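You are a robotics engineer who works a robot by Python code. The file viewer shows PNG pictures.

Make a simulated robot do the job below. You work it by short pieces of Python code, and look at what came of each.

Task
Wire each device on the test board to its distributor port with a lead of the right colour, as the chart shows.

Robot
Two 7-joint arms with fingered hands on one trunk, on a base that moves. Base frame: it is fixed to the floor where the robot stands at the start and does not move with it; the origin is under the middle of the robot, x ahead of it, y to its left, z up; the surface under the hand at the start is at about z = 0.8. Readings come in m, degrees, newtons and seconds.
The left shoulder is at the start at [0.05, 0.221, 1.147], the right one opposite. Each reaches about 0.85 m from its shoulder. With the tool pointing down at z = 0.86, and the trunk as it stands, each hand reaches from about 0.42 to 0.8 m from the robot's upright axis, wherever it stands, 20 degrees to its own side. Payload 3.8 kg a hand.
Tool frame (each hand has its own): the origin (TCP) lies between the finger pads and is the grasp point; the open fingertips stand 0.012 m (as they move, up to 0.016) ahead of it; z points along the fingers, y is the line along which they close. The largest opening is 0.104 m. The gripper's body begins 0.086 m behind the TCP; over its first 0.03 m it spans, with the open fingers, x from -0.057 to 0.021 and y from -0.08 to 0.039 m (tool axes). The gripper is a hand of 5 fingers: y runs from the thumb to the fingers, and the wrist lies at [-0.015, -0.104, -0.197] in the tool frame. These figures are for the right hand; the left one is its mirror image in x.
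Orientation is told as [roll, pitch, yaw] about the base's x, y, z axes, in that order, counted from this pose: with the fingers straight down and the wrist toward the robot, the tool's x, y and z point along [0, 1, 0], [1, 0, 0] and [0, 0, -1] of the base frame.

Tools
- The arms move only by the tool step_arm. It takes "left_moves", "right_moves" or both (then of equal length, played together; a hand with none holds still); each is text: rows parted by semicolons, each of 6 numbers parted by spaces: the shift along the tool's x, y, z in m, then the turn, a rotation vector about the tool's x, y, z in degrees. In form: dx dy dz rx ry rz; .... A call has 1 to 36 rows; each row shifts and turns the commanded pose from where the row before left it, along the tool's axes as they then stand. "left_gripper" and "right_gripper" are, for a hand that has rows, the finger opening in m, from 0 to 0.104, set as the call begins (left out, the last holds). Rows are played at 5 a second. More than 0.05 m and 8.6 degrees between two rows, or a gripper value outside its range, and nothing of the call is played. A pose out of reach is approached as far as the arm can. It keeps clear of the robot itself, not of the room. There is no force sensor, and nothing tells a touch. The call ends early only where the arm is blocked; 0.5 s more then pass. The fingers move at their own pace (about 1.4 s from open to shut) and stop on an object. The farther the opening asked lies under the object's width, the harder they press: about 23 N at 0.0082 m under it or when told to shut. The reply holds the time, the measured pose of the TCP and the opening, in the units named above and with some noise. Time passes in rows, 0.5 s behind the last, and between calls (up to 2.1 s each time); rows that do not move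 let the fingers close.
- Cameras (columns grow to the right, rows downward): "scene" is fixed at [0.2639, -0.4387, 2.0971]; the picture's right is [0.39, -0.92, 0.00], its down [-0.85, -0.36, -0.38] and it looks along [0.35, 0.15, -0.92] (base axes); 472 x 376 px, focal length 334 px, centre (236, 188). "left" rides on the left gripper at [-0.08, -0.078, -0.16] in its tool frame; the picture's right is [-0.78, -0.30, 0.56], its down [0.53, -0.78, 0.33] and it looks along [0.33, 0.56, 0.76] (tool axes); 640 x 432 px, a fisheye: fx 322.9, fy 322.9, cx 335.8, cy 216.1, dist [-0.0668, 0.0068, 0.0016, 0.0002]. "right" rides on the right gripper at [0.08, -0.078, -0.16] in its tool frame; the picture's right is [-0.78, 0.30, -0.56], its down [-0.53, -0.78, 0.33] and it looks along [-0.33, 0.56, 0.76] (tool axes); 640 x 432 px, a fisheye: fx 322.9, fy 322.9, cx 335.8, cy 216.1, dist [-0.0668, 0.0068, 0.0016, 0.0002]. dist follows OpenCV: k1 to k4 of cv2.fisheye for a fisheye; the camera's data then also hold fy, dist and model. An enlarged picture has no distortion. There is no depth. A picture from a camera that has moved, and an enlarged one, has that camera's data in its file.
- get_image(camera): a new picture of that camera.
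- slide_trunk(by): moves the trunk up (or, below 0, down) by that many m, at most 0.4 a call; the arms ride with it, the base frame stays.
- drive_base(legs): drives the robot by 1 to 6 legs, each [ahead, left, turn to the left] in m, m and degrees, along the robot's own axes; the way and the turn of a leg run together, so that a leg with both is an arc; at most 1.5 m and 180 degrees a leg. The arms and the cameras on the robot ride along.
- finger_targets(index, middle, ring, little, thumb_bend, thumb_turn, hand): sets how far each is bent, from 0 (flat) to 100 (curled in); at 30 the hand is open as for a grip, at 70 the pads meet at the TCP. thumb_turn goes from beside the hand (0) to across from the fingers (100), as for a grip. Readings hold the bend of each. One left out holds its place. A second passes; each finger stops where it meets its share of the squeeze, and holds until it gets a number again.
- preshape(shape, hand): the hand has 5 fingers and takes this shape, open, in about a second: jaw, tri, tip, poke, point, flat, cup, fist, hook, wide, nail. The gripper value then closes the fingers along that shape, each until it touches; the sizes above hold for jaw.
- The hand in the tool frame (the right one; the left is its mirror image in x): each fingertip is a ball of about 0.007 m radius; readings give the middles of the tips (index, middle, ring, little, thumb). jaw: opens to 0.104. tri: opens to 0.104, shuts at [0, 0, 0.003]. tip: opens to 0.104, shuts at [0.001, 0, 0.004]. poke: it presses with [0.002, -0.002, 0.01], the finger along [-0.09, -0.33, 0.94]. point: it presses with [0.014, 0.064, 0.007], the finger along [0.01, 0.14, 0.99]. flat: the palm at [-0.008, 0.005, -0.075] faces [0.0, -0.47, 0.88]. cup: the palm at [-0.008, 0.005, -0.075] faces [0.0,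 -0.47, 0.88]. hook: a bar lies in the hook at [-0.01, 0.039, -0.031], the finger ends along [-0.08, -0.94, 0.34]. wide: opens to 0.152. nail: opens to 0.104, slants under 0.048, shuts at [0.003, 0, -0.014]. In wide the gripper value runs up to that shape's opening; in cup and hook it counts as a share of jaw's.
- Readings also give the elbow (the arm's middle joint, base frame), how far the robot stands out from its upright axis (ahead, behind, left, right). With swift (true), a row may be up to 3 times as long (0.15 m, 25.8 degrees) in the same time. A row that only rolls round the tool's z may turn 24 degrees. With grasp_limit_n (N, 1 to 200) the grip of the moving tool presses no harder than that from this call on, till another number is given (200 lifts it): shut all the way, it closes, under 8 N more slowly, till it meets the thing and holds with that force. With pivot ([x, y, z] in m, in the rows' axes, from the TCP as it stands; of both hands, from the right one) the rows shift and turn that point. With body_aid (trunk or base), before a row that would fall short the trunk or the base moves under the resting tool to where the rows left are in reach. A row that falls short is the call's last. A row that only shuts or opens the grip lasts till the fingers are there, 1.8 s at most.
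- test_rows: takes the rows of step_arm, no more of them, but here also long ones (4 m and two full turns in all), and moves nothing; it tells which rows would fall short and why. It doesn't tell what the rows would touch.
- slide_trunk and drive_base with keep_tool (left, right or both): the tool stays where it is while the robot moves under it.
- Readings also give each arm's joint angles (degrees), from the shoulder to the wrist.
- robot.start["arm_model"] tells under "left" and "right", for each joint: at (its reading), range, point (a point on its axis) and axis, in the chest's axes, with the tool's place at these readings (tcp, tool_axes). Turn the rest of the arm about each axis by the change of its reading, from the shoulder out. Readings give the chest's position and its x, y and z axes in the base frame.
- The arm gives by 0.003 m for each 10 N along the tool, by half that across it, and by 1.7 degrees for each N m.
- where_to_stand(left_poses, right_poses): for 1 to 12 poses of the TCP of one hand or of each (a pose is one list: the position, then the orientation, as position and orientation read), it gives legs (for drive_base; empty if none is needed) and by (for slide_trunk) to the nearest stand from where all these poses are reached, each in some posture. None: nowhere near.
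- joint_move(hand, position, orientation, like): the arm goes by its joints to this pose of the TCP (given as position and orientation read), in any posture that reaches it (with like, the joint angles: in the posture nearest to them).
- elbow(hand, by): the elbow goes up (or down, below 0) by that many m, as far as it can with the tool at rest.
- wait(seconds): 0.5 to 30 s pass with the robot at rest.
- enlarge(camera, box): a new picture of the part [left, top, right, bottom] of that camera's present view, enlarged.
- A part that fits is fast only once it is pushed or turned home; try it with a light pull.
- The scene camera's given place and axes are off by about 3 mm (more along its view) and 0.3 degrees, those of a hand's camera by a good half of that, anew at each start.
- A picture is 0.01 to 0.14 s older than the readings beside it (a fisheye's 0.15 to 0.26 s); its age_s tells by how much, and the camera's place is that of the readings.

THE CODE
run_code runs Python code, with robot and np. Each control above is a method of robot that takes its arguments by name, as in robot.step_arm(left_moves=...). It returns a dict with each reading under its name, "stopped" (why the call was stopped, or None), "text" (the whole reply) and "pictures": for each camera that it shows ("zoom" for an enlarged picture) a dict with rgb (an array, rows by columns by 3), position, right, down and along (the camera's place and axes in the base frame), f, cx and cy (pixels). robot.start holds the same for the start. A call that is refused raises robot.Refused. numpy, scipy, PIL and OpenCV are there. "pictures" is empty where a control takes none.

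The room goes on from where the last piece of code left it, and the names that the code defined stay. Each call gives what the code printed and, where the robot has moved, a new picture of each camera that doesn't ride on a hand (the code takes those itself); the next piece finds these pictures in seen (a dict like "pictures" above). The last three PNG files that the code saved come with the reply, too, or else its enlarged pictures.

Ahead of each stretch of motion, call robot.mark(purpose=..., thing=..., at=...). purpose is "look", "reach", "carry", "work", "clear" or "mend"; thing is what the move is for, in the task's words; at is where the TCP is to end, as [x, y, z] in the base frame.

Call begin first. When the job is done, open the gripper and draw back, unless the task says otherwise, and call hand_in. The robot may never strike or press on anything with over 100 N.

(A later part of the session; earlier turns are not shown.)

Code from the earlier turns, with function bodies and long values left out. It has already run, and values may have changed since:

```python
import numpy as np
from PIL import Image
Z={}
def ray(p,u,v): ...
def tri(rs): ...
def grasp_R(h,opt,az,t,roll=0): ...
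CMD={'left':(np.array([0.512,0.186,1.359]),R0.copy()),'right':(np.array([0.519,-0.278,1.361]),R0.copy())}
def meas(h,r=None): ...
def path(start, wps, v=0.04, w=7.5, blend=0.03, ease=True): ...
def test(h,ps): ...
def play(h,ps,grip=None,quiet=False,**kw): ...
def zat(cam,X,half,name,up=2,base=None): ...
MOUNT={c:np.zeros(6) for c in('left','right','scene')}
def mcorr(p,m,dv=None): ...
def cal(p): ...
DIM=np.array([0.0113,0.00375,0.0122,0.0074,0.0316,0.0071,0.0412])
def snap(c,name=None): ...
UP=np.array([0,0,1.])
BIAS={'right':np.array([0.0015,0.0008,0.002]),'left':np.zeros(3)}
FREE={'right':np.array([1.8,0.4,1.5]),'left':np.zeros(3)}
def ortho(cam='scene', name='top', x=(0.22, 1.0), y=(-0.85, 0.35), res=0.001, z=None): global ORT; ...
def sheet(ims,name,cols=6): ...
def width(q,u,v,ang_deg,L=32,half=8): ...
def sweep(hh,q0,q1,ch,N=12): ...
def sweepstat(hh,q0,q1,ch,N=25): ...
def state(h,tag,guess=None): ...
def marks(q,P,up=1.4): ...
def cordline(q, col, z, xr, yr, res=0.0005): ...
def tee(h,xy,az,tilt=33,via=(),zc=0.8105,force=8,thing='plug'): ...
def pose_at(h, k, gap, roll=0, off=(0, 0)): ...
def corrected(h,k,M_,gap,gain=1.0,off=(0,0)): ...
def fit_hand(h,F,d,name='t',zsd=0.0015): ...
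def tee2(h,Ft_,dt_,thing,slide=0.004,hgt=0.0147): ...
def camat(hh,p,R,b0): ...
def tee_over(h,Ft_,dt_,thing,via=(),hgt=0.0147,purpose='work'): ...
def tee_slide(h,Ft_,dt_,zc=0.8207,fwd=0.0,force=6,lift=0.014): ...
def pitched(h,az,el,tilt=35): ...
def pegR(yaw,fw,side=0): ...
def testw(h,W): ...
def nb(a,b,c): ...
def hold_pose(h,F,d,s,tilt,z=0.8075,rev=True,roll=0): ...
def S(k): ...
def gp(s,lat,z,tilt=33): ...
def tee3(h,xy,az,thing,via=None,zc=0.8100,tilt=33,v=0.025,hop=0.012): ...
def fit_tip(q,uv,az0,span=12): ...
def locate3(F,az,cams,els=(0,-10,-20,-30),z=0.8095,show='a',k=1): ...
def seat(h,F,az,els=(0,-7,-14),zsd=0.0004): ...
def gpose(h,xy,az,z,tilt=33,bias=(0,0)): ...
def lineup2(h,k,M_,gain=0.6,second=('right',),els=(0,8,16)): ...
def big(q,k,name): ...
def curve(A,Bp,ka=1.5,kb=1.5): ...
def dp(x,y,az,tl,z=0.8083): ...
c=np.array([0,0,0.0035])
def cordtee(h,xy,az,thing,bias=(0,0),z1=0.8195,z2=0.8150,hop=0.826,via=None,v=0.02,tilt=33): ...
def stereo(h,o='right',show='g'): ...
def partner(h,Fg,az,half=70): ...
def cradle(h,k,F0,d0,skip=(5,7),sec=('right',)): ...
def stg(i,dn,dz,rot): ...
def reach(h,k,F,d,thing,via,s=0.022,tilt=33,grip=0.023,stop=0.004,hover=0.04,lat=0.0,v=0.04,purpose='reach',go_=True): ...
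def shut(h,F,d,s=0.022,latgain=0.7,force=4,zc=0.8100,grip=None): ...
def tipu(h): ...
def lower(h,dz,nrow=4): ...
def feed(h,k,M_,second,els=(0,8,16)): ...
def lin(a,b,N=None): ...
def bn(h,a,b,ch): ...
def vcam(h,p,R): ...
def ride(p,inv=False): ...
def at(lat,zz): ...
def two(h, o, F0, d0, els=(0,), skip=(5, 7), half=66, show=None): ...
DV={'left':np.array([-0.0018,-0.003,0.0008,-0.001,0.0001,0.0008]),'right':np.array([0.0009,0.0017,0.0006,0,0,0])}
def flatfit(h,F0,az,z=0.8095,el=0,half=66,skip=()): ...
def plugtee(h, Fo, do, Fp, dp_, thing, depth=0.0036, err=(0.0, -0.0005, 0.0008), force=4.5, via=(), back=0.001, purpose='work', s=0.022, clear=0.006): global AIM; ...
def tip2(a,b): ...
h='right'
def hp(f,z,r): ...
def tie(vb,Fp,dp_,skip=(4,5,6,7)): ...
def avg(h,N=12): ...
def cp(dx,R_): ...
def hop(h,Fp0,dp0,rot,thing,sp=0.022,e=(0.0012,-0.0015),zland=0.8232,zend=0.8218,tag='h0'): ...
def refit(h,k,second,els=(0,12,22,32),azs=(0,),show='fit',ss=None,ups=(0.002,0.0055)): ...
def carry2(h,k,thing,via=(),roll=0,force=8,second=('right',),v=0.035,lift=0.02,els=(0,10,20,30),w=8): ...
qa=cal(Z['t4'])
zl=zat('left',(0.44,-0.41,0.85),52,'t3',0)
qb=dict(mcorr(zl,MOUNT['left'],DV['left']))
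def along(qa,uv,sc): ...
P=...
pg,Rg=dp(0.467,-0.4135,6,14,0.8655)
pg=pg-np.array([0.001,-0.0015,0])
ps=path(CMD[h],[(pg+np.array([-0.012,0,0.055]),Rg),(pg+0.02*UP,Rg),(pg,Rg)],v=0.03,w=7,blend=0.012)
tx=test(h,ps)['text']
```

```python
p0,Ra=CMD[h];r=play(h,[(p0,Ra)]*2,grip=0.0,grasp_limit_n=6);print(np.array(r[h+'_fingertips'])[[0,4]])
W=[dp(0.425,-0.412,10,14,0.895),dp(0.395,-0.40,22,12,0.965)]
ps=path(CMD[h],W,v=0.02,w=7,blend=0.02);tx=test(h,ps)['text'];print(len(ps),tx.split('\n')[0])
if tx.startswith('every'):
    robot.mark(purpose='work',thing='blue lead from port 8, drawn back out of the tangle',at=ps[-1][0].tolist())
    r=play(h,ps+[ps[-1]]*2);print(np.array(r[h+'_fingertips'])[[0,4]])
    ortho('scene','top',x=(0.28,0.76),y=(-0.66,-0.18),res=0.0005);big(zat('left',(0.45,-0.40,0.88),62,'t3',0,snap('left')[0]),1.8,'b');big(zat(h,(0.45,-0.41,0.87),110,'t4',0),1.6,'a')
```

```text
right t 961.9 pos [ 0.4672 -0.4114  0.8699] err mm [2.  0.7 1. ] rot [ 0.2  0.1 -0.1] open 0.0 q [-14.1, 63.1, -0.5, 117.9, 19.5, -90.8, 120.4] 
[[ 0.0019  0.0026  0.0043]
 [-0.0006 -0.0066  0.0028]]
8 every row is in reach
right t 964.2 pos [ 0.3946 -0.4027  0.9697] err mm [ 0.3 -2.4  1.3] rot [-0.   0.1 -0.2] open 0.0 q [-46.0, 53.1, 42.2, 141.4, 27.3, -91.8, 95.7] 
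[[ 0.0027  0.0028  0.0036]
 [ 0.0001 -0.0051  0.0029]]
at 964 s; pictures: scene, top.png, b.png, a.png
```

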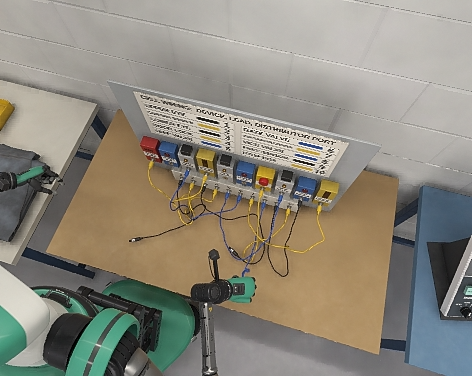

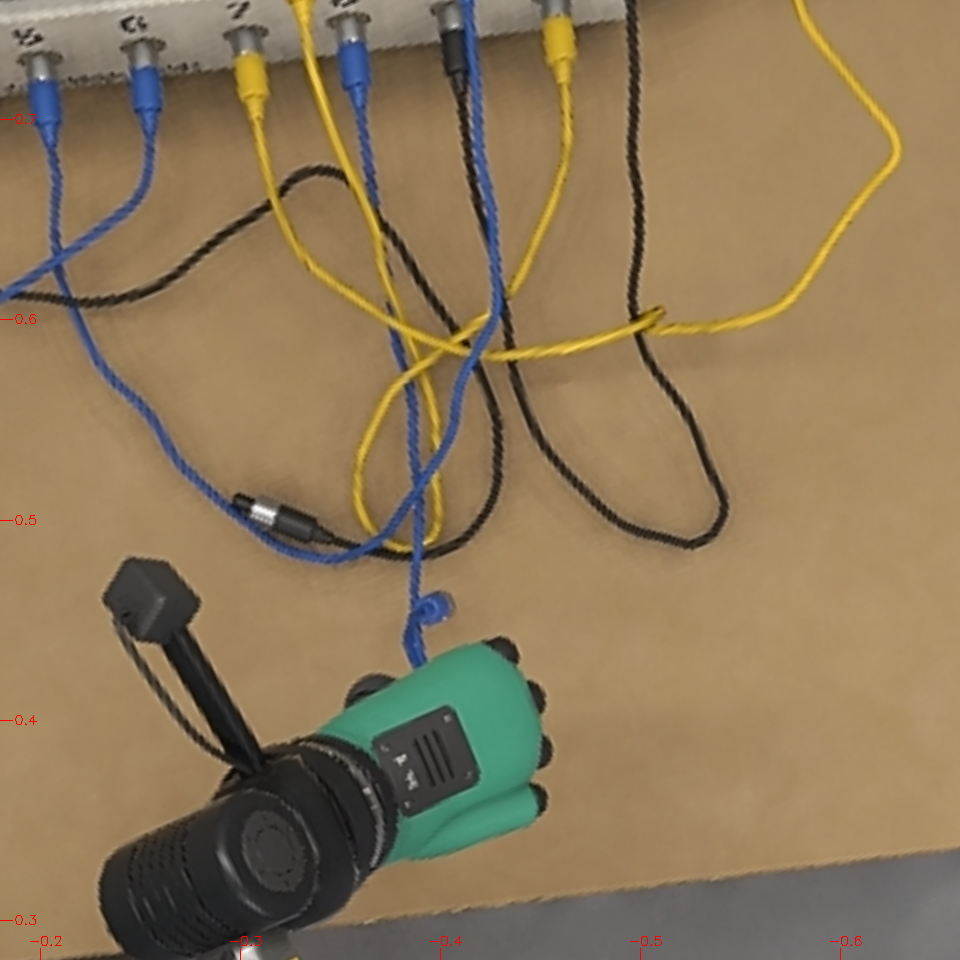

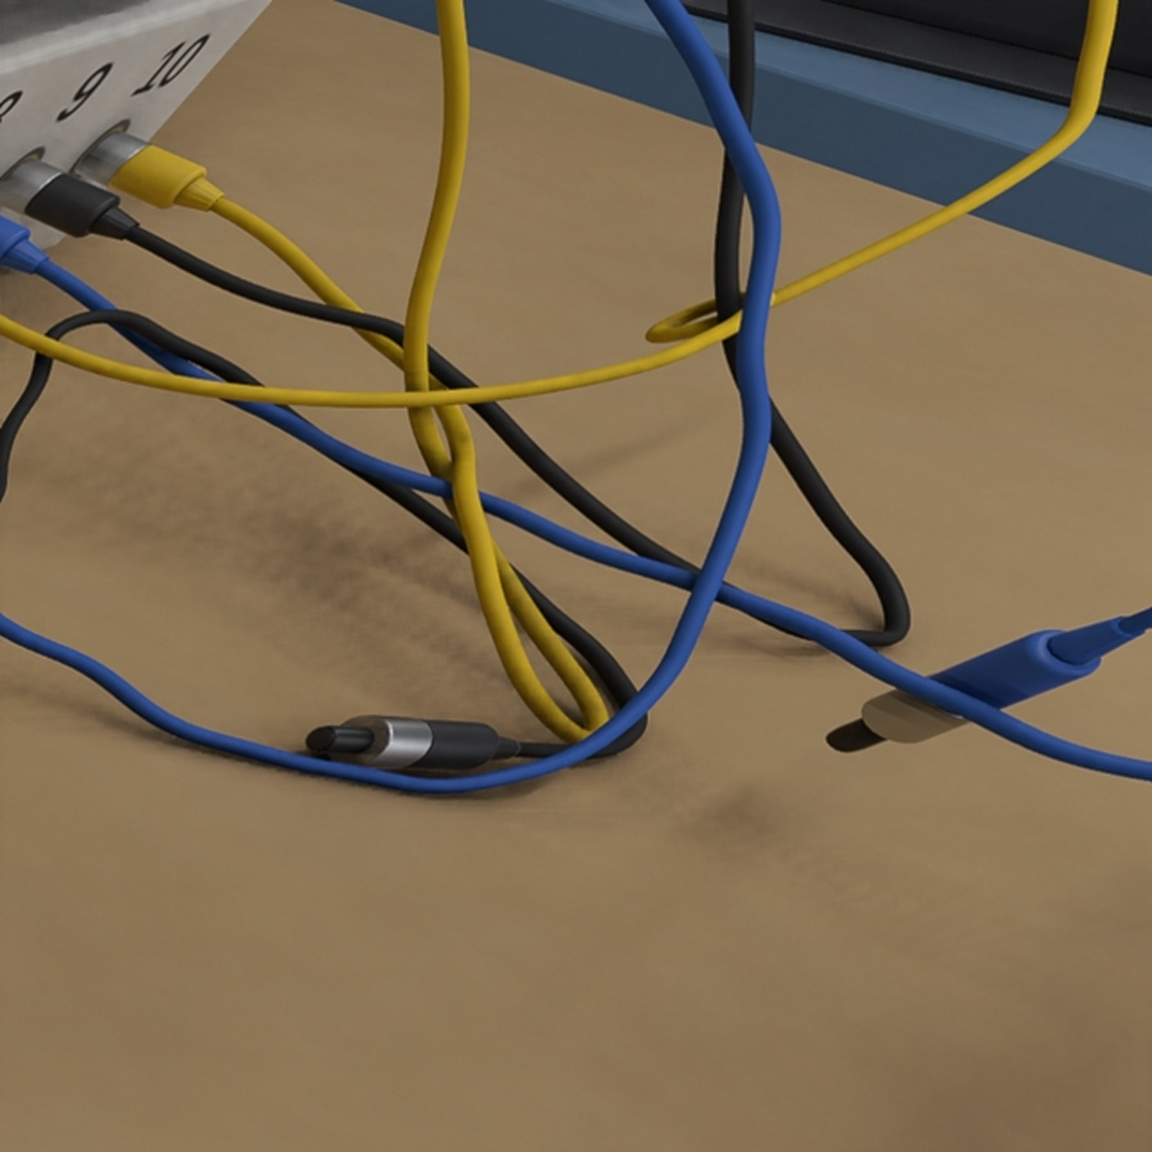

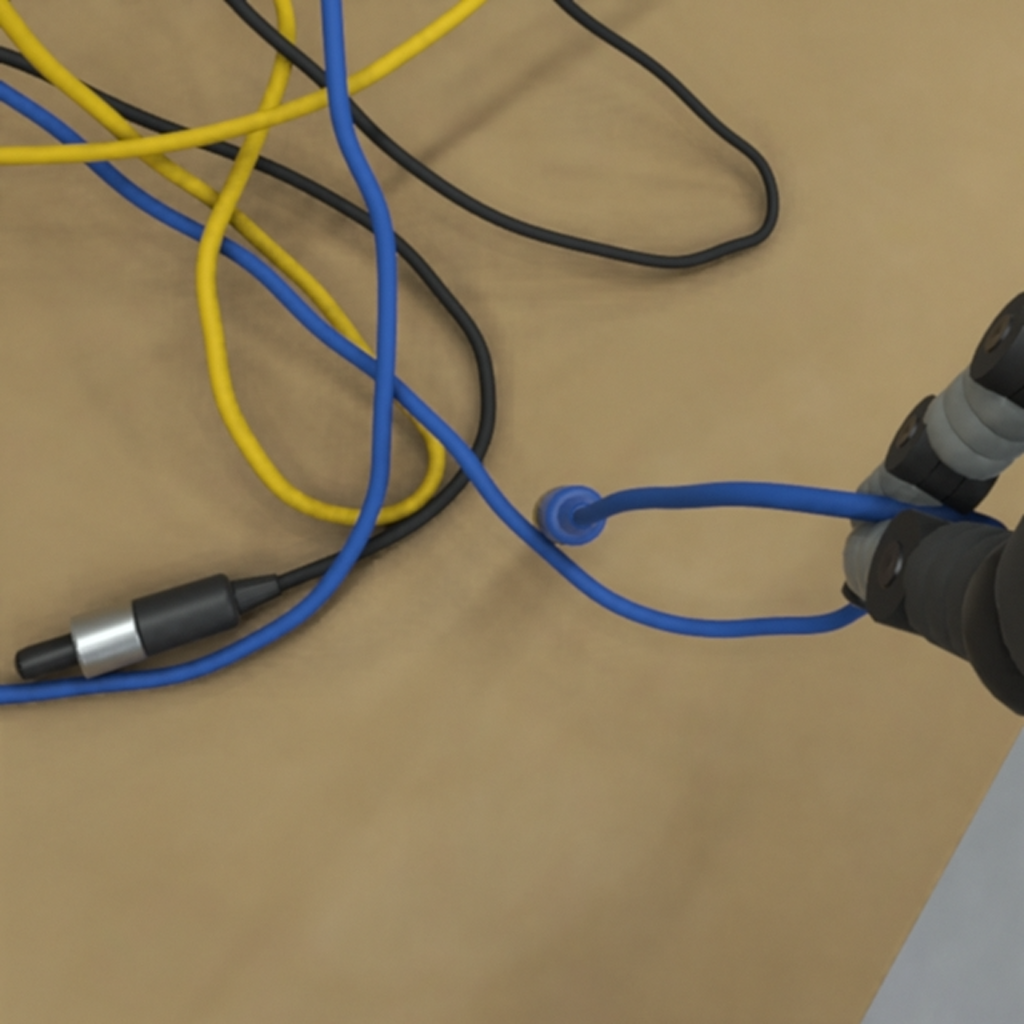

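```python
import inspect
ortho('scene','top',x=(0.25,0.8),y=(-0.6,0.2),res=0.0007)
big(zat('left',[0.45,-0.3,0.87],70,'t',0),2,'a')
q=snap('right')[0];big(q,1.5,'b')
print(CMD['right'][0],meas('right')[0],c,DIM,BIAS,FREE)
```

```text
[ 0.3943 -0.4003  0.9684] [ 0.3946 -0.4027  0.9697] [0.     0.     0.0035] [0.0113 0.0037 0.0122 0.0074 0.0316 0.0071 0.0412] {'right': array([0.003, 0.002, 0.001]), 'left': array([0.0005, 0.001 , 0.    ])} {'right': array([2.2174, 0.5236, 0.6388]), 'left': array([2.0288, 1.3543, 1.3306])}
at 964 s; pictures: top.png, a.png, b.png
```

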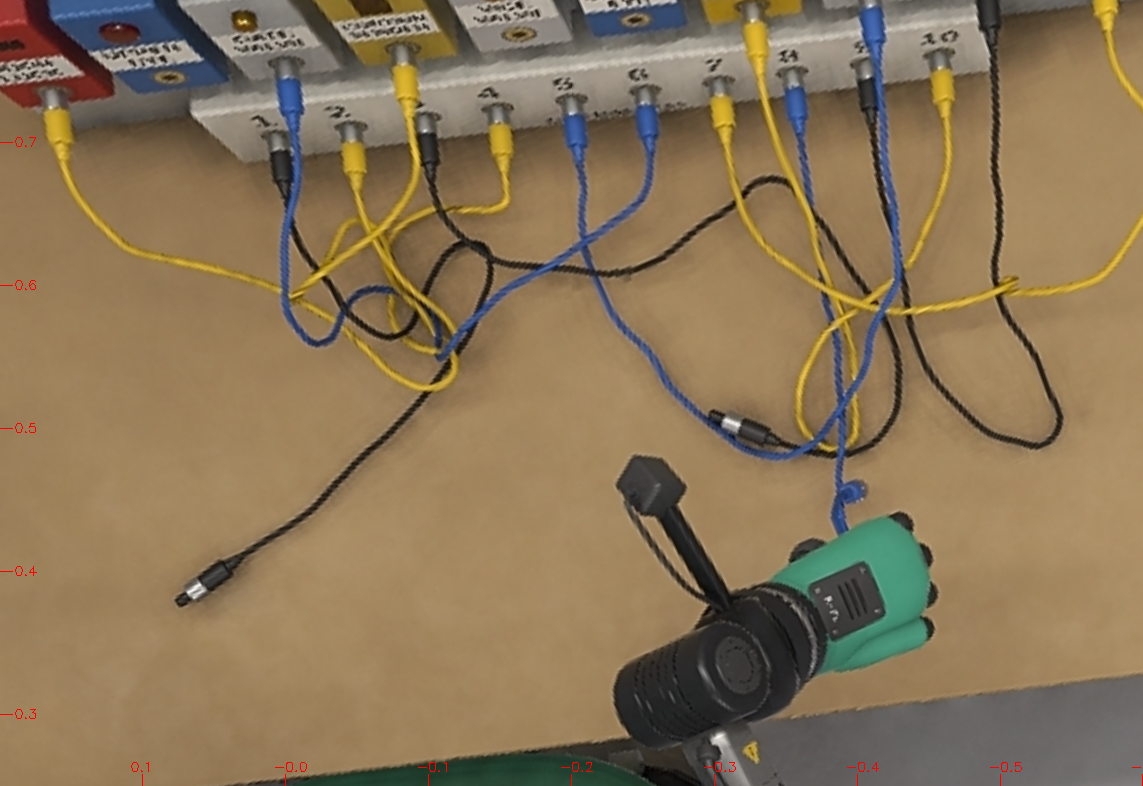

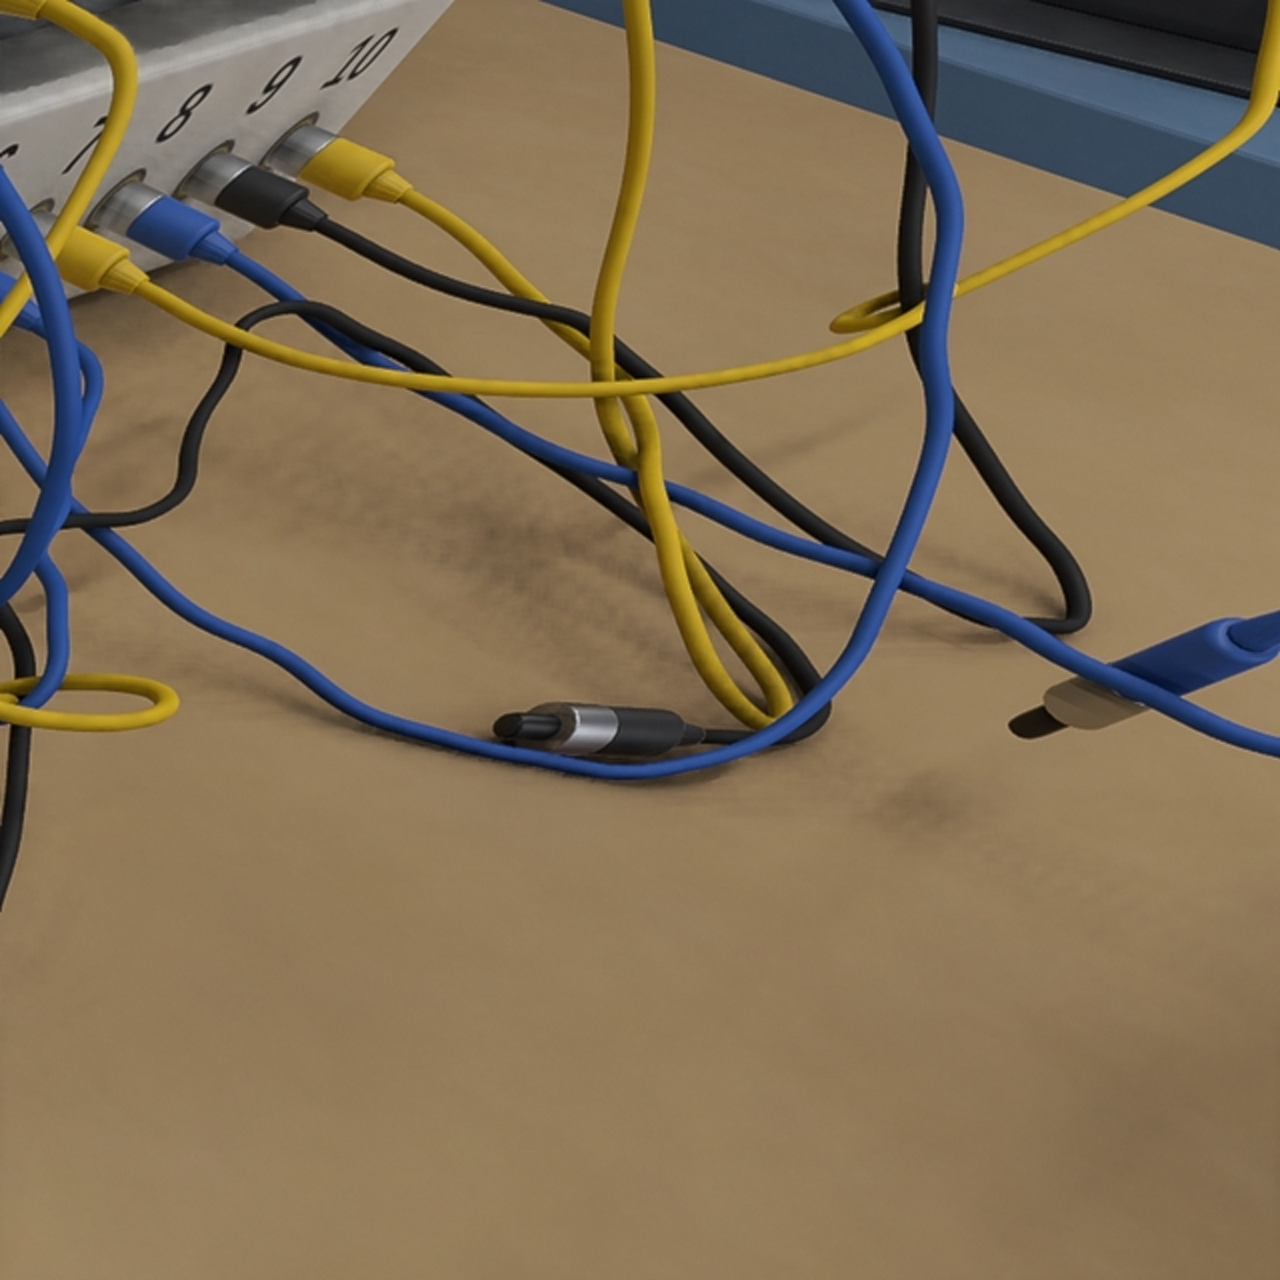

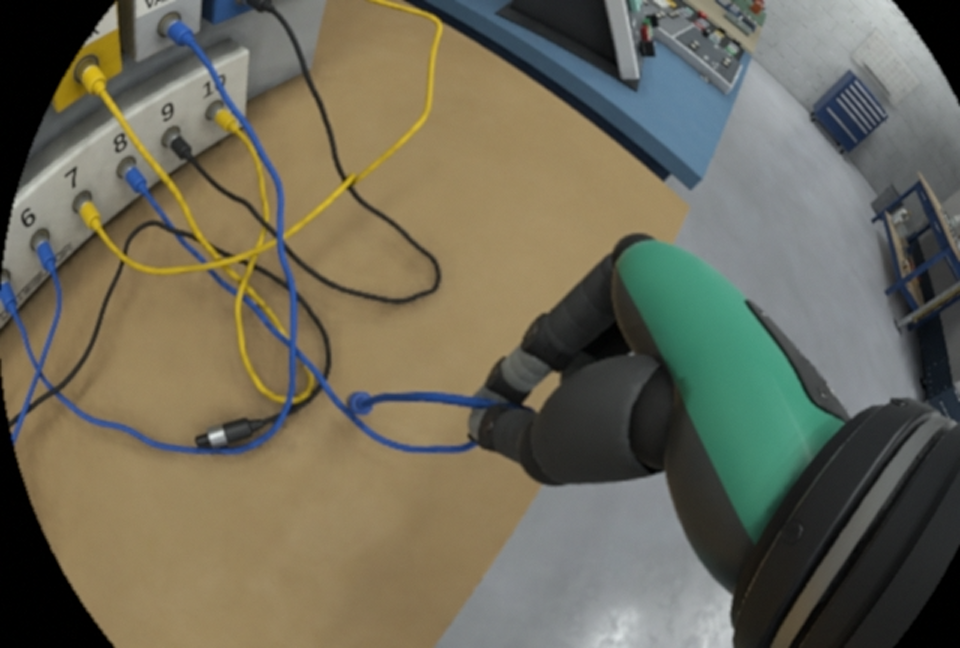

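```python
L1=zat('left',[0.42,-0.39,0.89],50,'t',0);big(L1,1.5,'a')
R1=zat('right',[0.42,-0.39,0.89],80,'t',0);big(R1,1.5,'b')
print(L1['rgb'].shape,R1['rgb'].shape)
```

```text
(640, 640, 3) (640, 640, 3)
at 964 s; pictures: a.png, b.png
```

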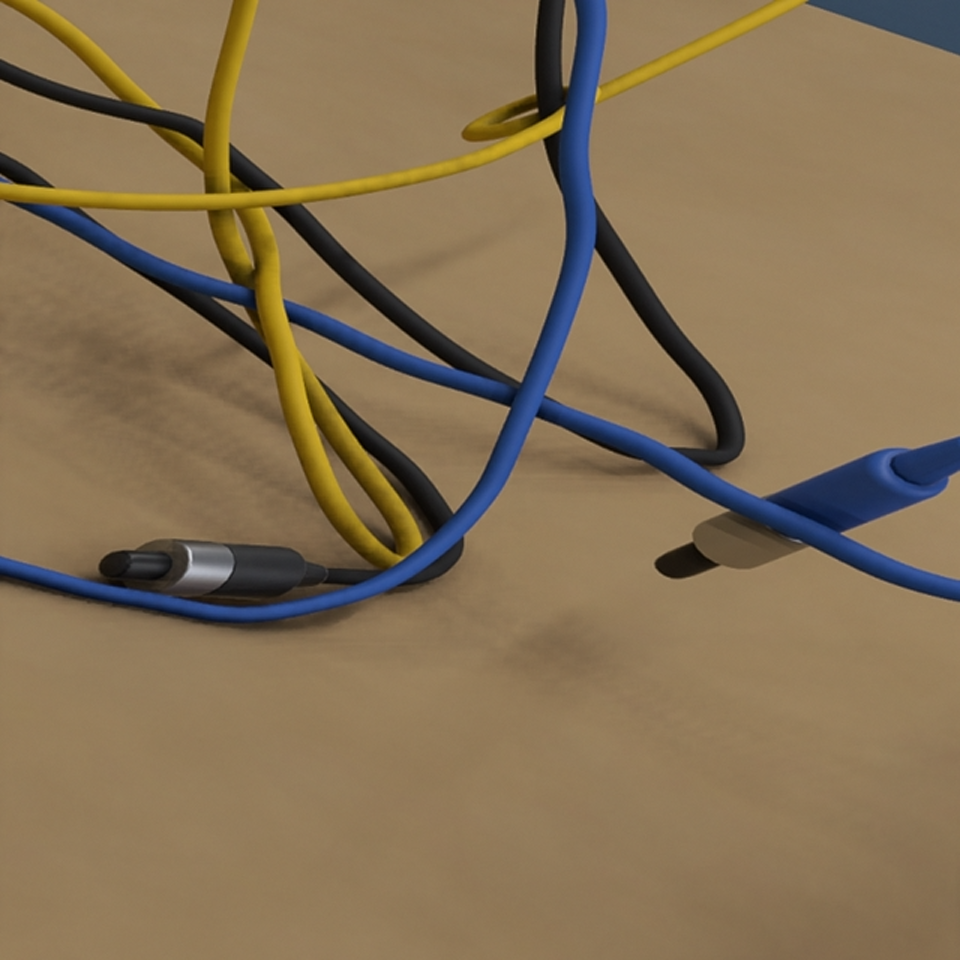

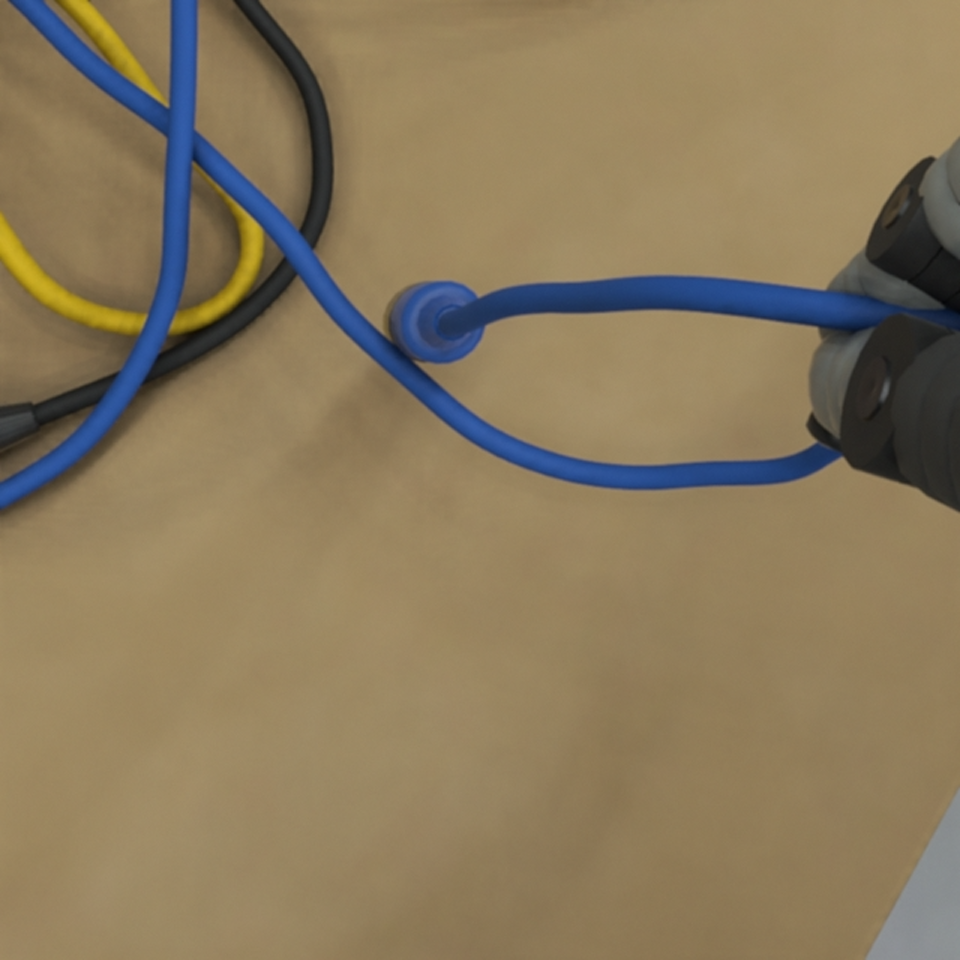

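```python
qa,qb=cal(L1),cal(R1)
def T(a,b,ka=1.5,kb=1.5): return tri([ray(qa,a[0]/ka,a[1]/ka),ray(qb,b[0]/kb,b[1]/kb)])
print('tip',T((662,570),(418,320)));print('body end',T((912,468),(438,320)))
C=curve([(260,298),(400,357),(525,397),(640,445),(720,492),(790,525),(880,565),(955,590)],[(0,0),(100,75),(185,135),(280,230),(340,310),(400,365),(480,435),(560,465),(640,477),(780,470),(840,450)])
print(CMD['right'][1].round(2))
big(zat('left',[0.40,-0.40,0.94],70,'t',0),1.5,'a')
```

```text
tip (array([ 0.4569, -0.4066,  0.8188]), [np.float64(0.0014073850502050466), np.float64(0.001407385050205144)])
body end (array([ 0.4477, -0.3966,  0.862 ]), [np.float64(0.0009705264440328569), np.float64(0.0009705264440330163)])
(260, 298) [0. 0.] [ 0.558  -0.3869  0.8351] 0.0069
(400, 357) [75. 56.] [ 0.5313 -0.3885  0.8397] 0.0001
(525, 397) [181. 132.] [ 0.5068 -0.3921  0.8429] 0.0001
(640, 445) [272. 222.] [ 0.4828 -0.3923  0.8447] 0.0001
(720, 492) [332. 300.] [ 0.4644 -0.3907  0.8443] 0.0001
(790, 525) [388. 354.] [ 0.4505 -0.3911  0.8446] 0.0001
(880, 565) [453. 412.] [ 0.4343 -0.3923  0.8451] 0.0002
(955, 590) [513. 448.] [ 0.4223 -0.3953  0.8462] 0.0001
[[ 0.91  0.37  0.19]
 [ 0.37 -0.93  0.08]
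 [ 0.21 -0.   -0.98]]
at 964 s; pictures: a.png
```

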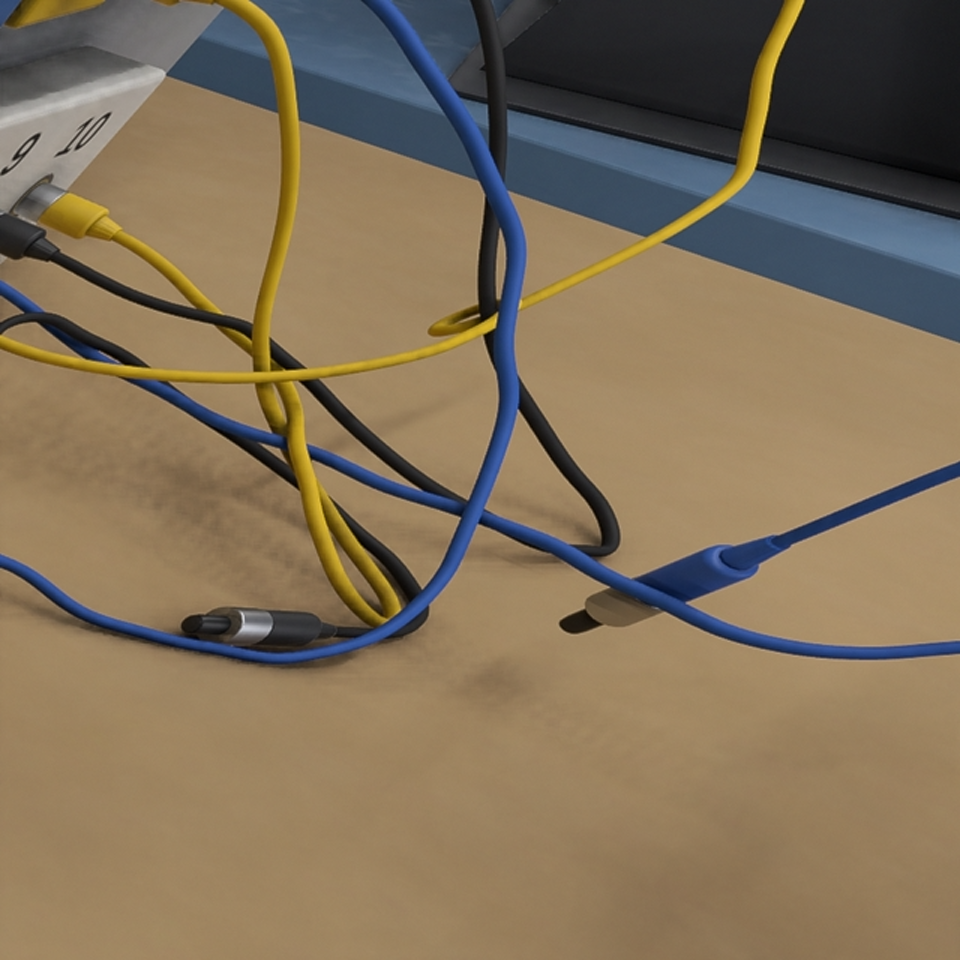

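```python
h='right'
def HP(x,y,z,az,tl=12): return np.array([x,y,z]),grasp_R(h,'B',az,tl,0)
ps=path(CMD[h],[HP(0.434,-0.398,1.025,30),HP(0.430,-0.345,1.027,52)],v=0.022,w=6,blend=0.015);ps+=[ps[-1]]*2
tx=test(h,ps)['text'];print(len(ps),tx)
if tx.startswith('every'):
    robot.mark(purpose='carry',thing='blue lead of port 8, lifted over its own strand',at=ps[-1][0].tolist())
    play(h,ps)
    L1=zat('left',[0.45,-0.35,0.91],80,'t',0);big(L1,1.5,'a');big(snap('right')[0],1.5,'b')
```

```text
10 every row is in reach
right fingertips at the last pose, as now bent (base frame): [[0.436, -0.346, 1.024], [0.417, -0.362, 1.083], [0.404, -0.375, 1.085], [0.396, -0.384, 1.088], [0.427, -0.343, 1.024]]
right t 966.4 pos [ 0.4313 -0.3468  1.0266] err mm [ 1.3 -1.8 -0.4] rot [0.1 0.  0.2] open 0.0 q [-41.6, 58.1, 51.0, 141.8, 46.8, -83.3, 69.8]
at 967 s; pictures: scene, a.png, b.png
```

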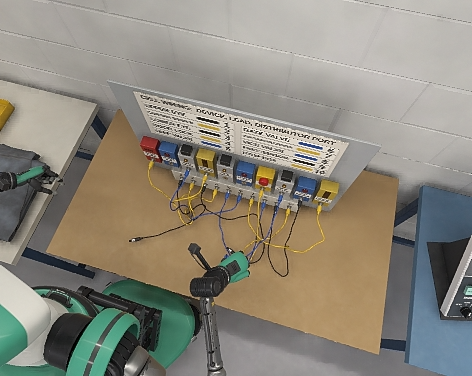

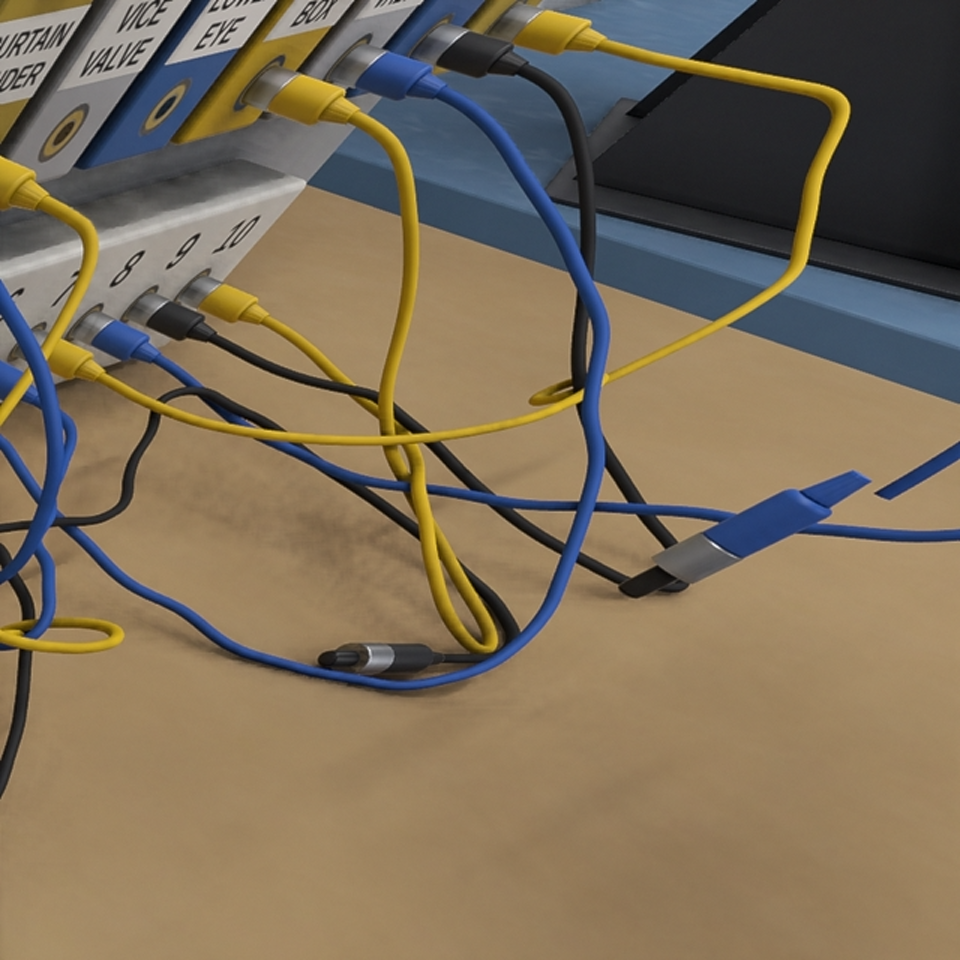

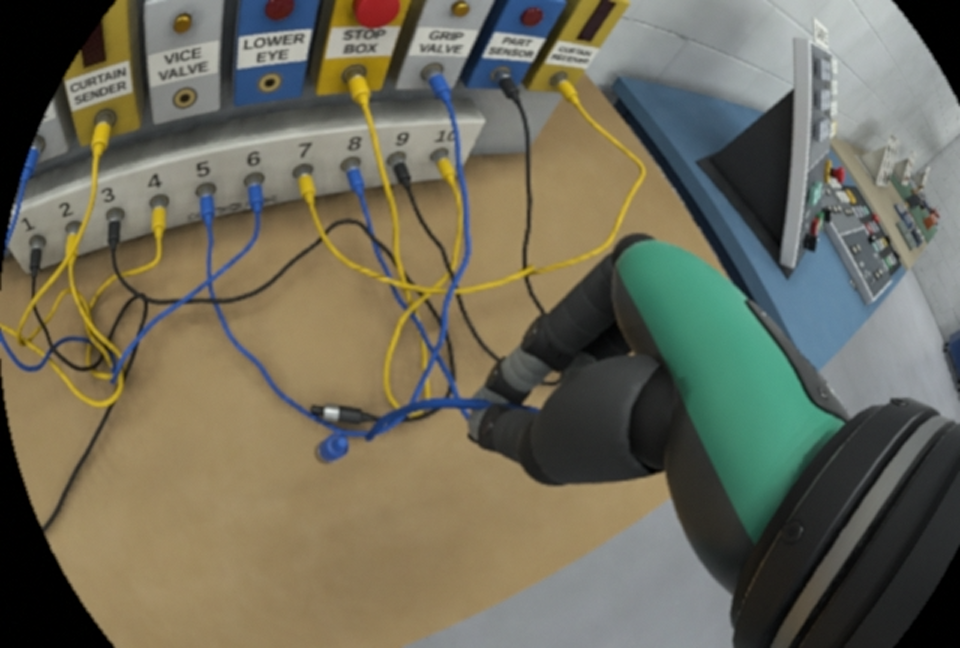

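```python
L1=zat('left',[0.46,-0.32,0.92],60,'t',0);big(L1,1.5,'a');R1=zat('right',[0.46,-0.32,0.92],80,'t',0);big(R1,1.5,'b')
```

```text
at 971 s; pictures: a.png, b.png
```

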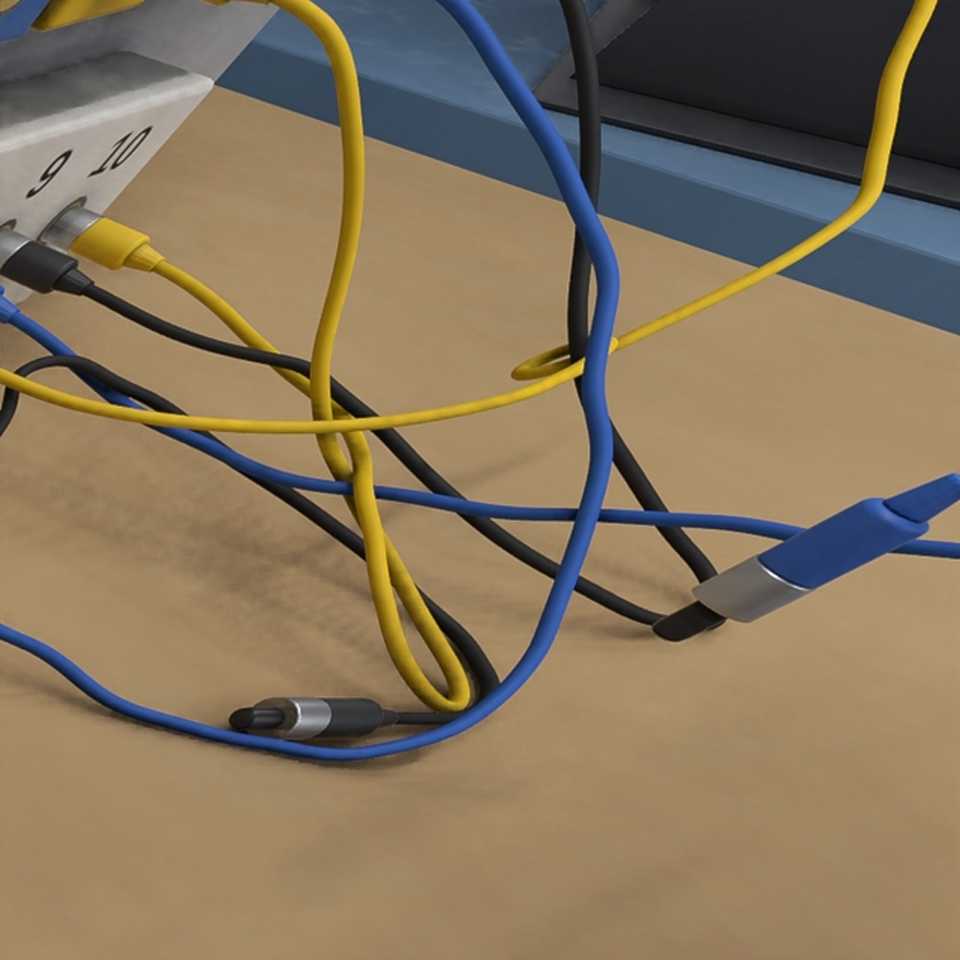

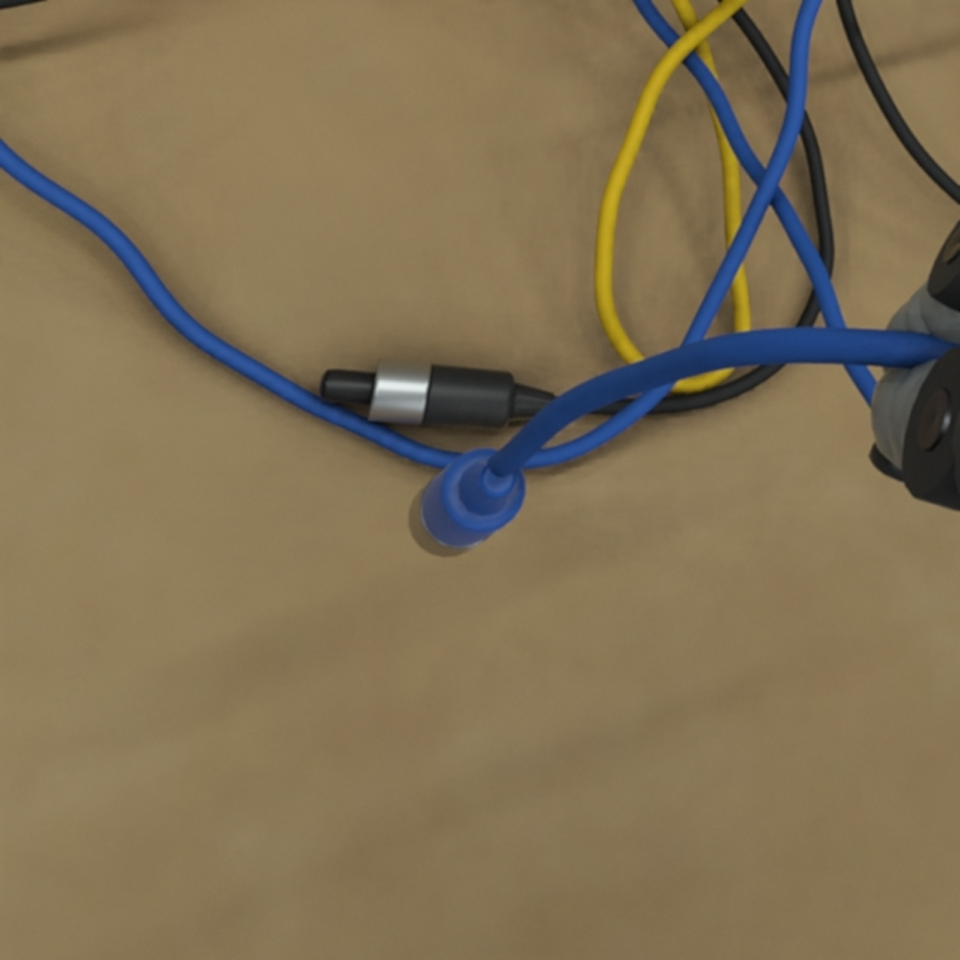

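```python
ps=path(CMD[h],[HP(0.410,-0.205,0.982,78),HP(0.408,-0.212,0.955,80),HP(0.402,-0.255,0.915,80),HP(0.396,-0.292,0.87,80),HP(0.392,-0.312,0.832,80)],v=0.022,w=6,blend=0.015);ps+=[ps[-1]]
tx=test(h,ps)['text'];print(len(ps),tx)
if tx.startswith('every'):
    robot.mark(purpose='carry',thing='blue lead of port 8, laid on the free table',at=ps[-1][0].tolist())
    play(h,ps)
    L1=zat('left',[0.43,-0.25,0.83],80,'t',0);big(L1,1.5,'a');big(snap('right')[0],1.5,'b')
```

```text
18 right hand would fall short: row 3, 4, 5, 6, 7 (row 3: joint 4 at its end (1 is at the shoulder); short by 0.022 m and 4.0 degrees; another posture of the arm reaches the last pose; with body_aid the robot looks for a place from which the rows are in reach)
right fingertips at the last pose, as now bent (base frame): [[0.397, -0.31, 0.829], [0.388, -0.333, 0.888], [0.382, -0.35, 0.89], [0.379, -0.363, 0.893], [0.388, -0.312, 0.829]]
at 973 s; pictures: scene
```

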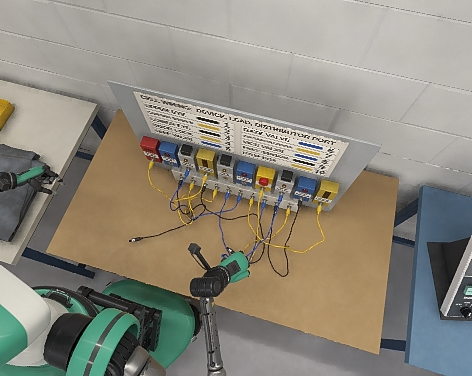

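```python
for (x0,az0,tl) in [(0.42,70,12),(0.43,70,12),(0.43,78,12),(0.42,60,12),(0.42,75,25),(0.43,75,30),(0.44,78,20)]:
    ps=path(CMD[h],[HP(x0+0.015,-0.30,0.99,58,tl),HP(x0,-0.205,0.968,az0,tl),HP(x0-0.002,-0.212,0.953,az0+2,tl),HP(x0-0.01,-0.255,0.915,az0+4,tl),HP(x0-0.018,-0.292,0.87,az0+4,tl),HP(x0-0.022,-0.312,0.832,az0+4,tl)],v=0.022,w=6,blend=0.015)
    print(x0,az0,tl,len(ps),test(h,ps)['text'][:140])
```

```text
0.42 70 12 16 right hand would fall short: row 5, 6, 7 (row 5: joint 4 at its end (1 is at the shoulder); short by 0.021 m and 3.0 degrees; another postur
0.43 70 12 16 right hand would fall short: row 6, 7 (row 6: joint 4 at its end (1 is at the shoulder); short by 0.011 m and 1.0 degrees; another posture o
0.43 78 12 16 right hand would fall short: row 7 (row 7: joint 4 at its end (1 is at the shoulder); short by 0.012 m and 2.0 degrees; another posture of t
0.42 60 12 16 right hand would fall short: row 4, 5, 6, 7 (row 4: joint 4 at its end (1 is at the shoulder); short by 0.007 m and 0.0 degrees; another pos
0.42 75 25 16 right hand would fall short: row 5, 6, 7 (row 5: joint 4 at its end (1 is at the shoulder); short by 0.011 m and 2.0 degrees; another postur
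0.43 75 30 17 every row is in reach
right fingertips at the last pose, as now bent (base frame): [[0.413, -0.309, 0.83], [0.4, -0.349, 0.879], [0.395, -0.
0.44 78 20 16 every row is in reach
right fingertips at the last pose, as now bent (base frame): [[0.423, -0.31, 0.829], [0.413, -0.341, 0.884], [0.409, -
at 975 s; pictures: scene
```

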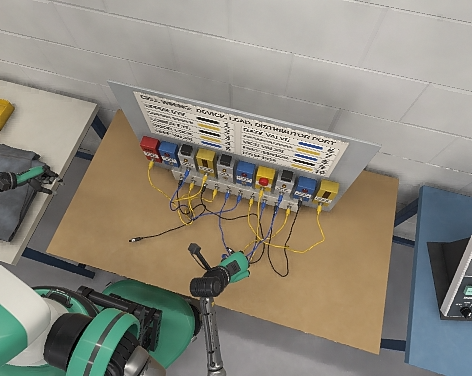

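```python
x0,az0,tl=0.43,75,30
ps=path(CMD[h],[HP(x0+0.015,-0.30,0.99,58,tl),HP(x0,-0.205,0.968,az0,tl),HP(x0-0.002,-0.212,0.953,az0+2,tl),HP(0.414,-0.255,0.915,78,28),HP(0.400,-0.292,0.87,78,25),HP(0.392,-0.315,0.834,78,25)],v=0.022,w=6,blend=0.015);ps+=[ps[-1]]
tx=test(h,ps)['text'];print(len(ps),tx)
if tx.startswith('every'):
    robot.mark(purpose='carry',thing='blue lead of port 8, laid on the free table',at=ps[-1][0].tolist())
    play(h,ps)
    L1=zat('left',[0.43,-0.25,0.83],80,'t',0);big(L1,1.5,'a');big(snap('right')[0],1.5,'b')
```

```text
18 every row is in reach
right fingertips at the last pose, as now bent (base frame): [[0.397, -0.313, 0.832], [0.384, -0.348, 0.884], [0.379, -0.365, 0.882], [0.375, -0.378, 0.883], [0.388, -0.314, 0.831]]
right t 978.5 pos [ 0.393  -0.3165  0.8338] err mm [ 1.  -1.5 -0.2] rot [ 0.4 -0.1  0. ] open 0.0 q [-51.8, 43.6, 28.9, 122.7, 59.1, -34.0, 24.7]
at 980 s; pictures: scene, a.png, b.png
```

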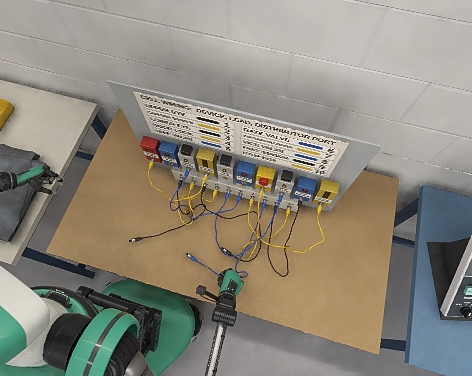

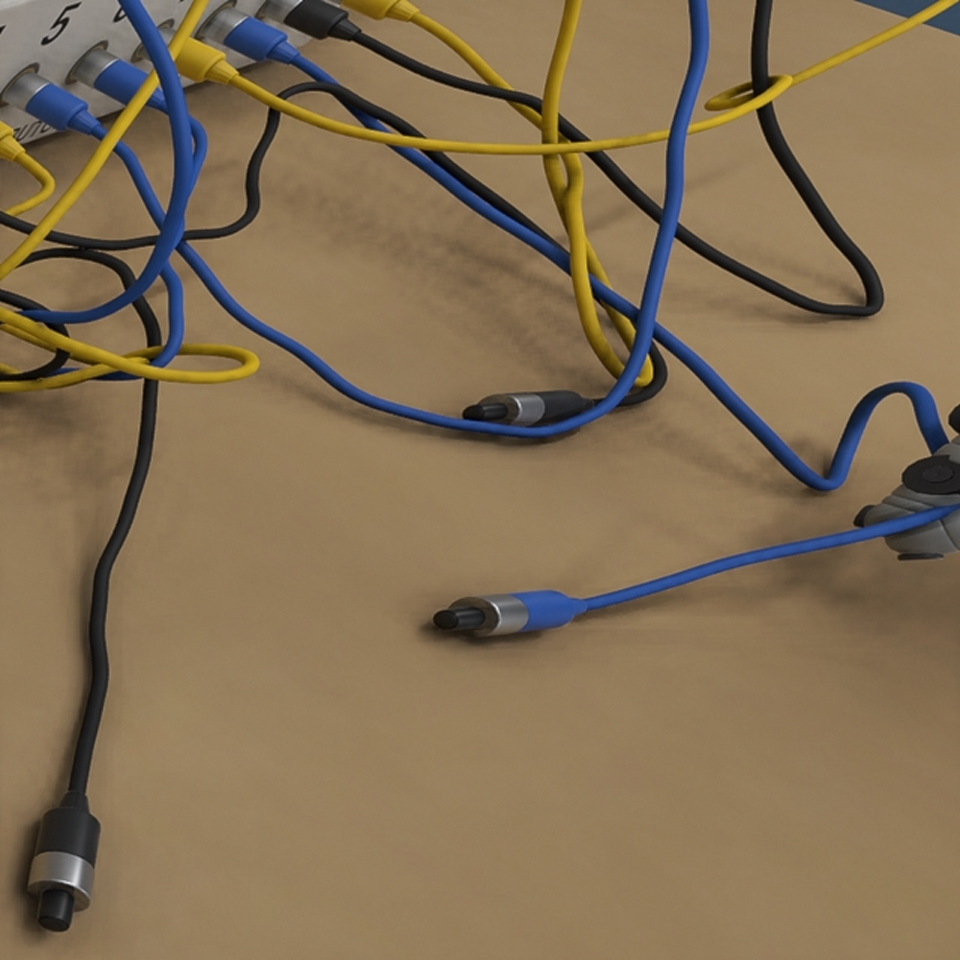

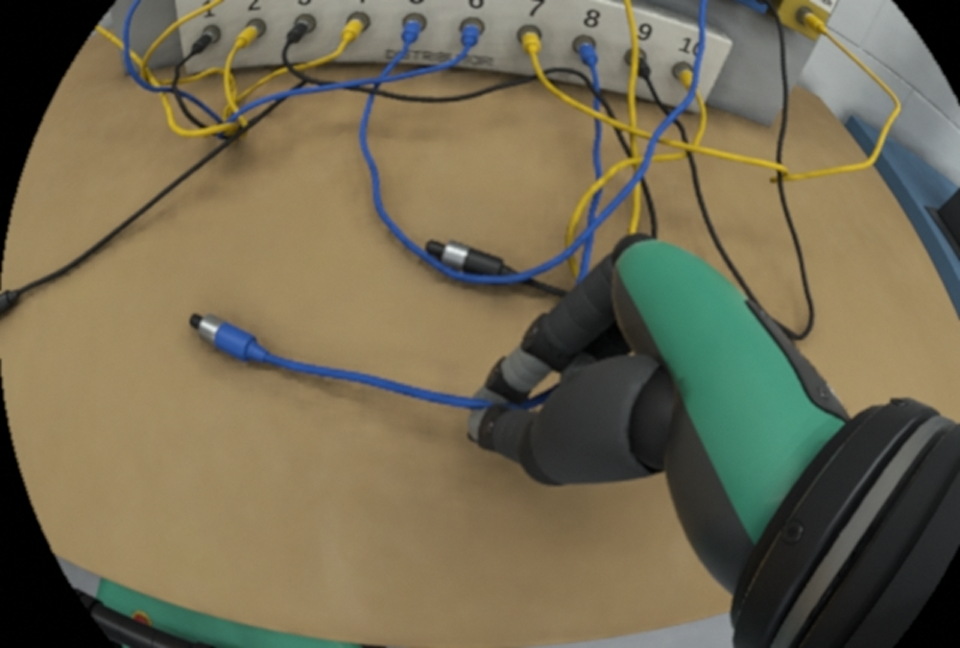

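```python
F,d=locate3(np.array([0.385,0.066]),134,('scene','left'),els=(0,))
p0,Ra=CMD[h]
ps=[(p0,Ra),(p0,Ra),(p0+0.006*UP,Ra)]+path((p0+0.006*UP,Ra),[HP(0.395,-0.30,0.875,82,27),HP(0.40,-0.25,0.895,90,30)],v=0.025,blend=0.015,ease=False)
tx=test(h,ps)['text'];print(len(ps),tx)
if tx.startswith('every'):
    robot.mark(purpose='clear',thing='blue lead of port 8',at=ps[-1][0].tolist())
    play(h,ps,grip=0.032)
    big(snap('right')[0],1.5,'b')
    ortho('scene','top',x=(0.25,0.8),y=(-0.6,0.2),res=0.0007)
```

```text
F [0.3842 0.0666 0.8072] [127.1   1.9] ql 0.49 z at s22 0.8065
7 every row is in reach
right fingertips at the last pose, as now bent (base frame): [[0.404, -0.247, 0.893], [0.399, -0.288, 0.942], [0.397, -0.306, 0.939], [0.396, -0.319, 0.938], [0.396, -0.25, 0.892]]
right t 987.2 pos [ 0.3995 -0.2518  0.8963] err mm [-0.5 -1.8  1.3] rot [-0.1 -0.1  0.1] open 0.0335 q [-46.2, 43.9, 31.4, 130.2, 70.4, -45.9, 16.7]
at 987 s; pictures: scene, a.png, b.png, top.png
```

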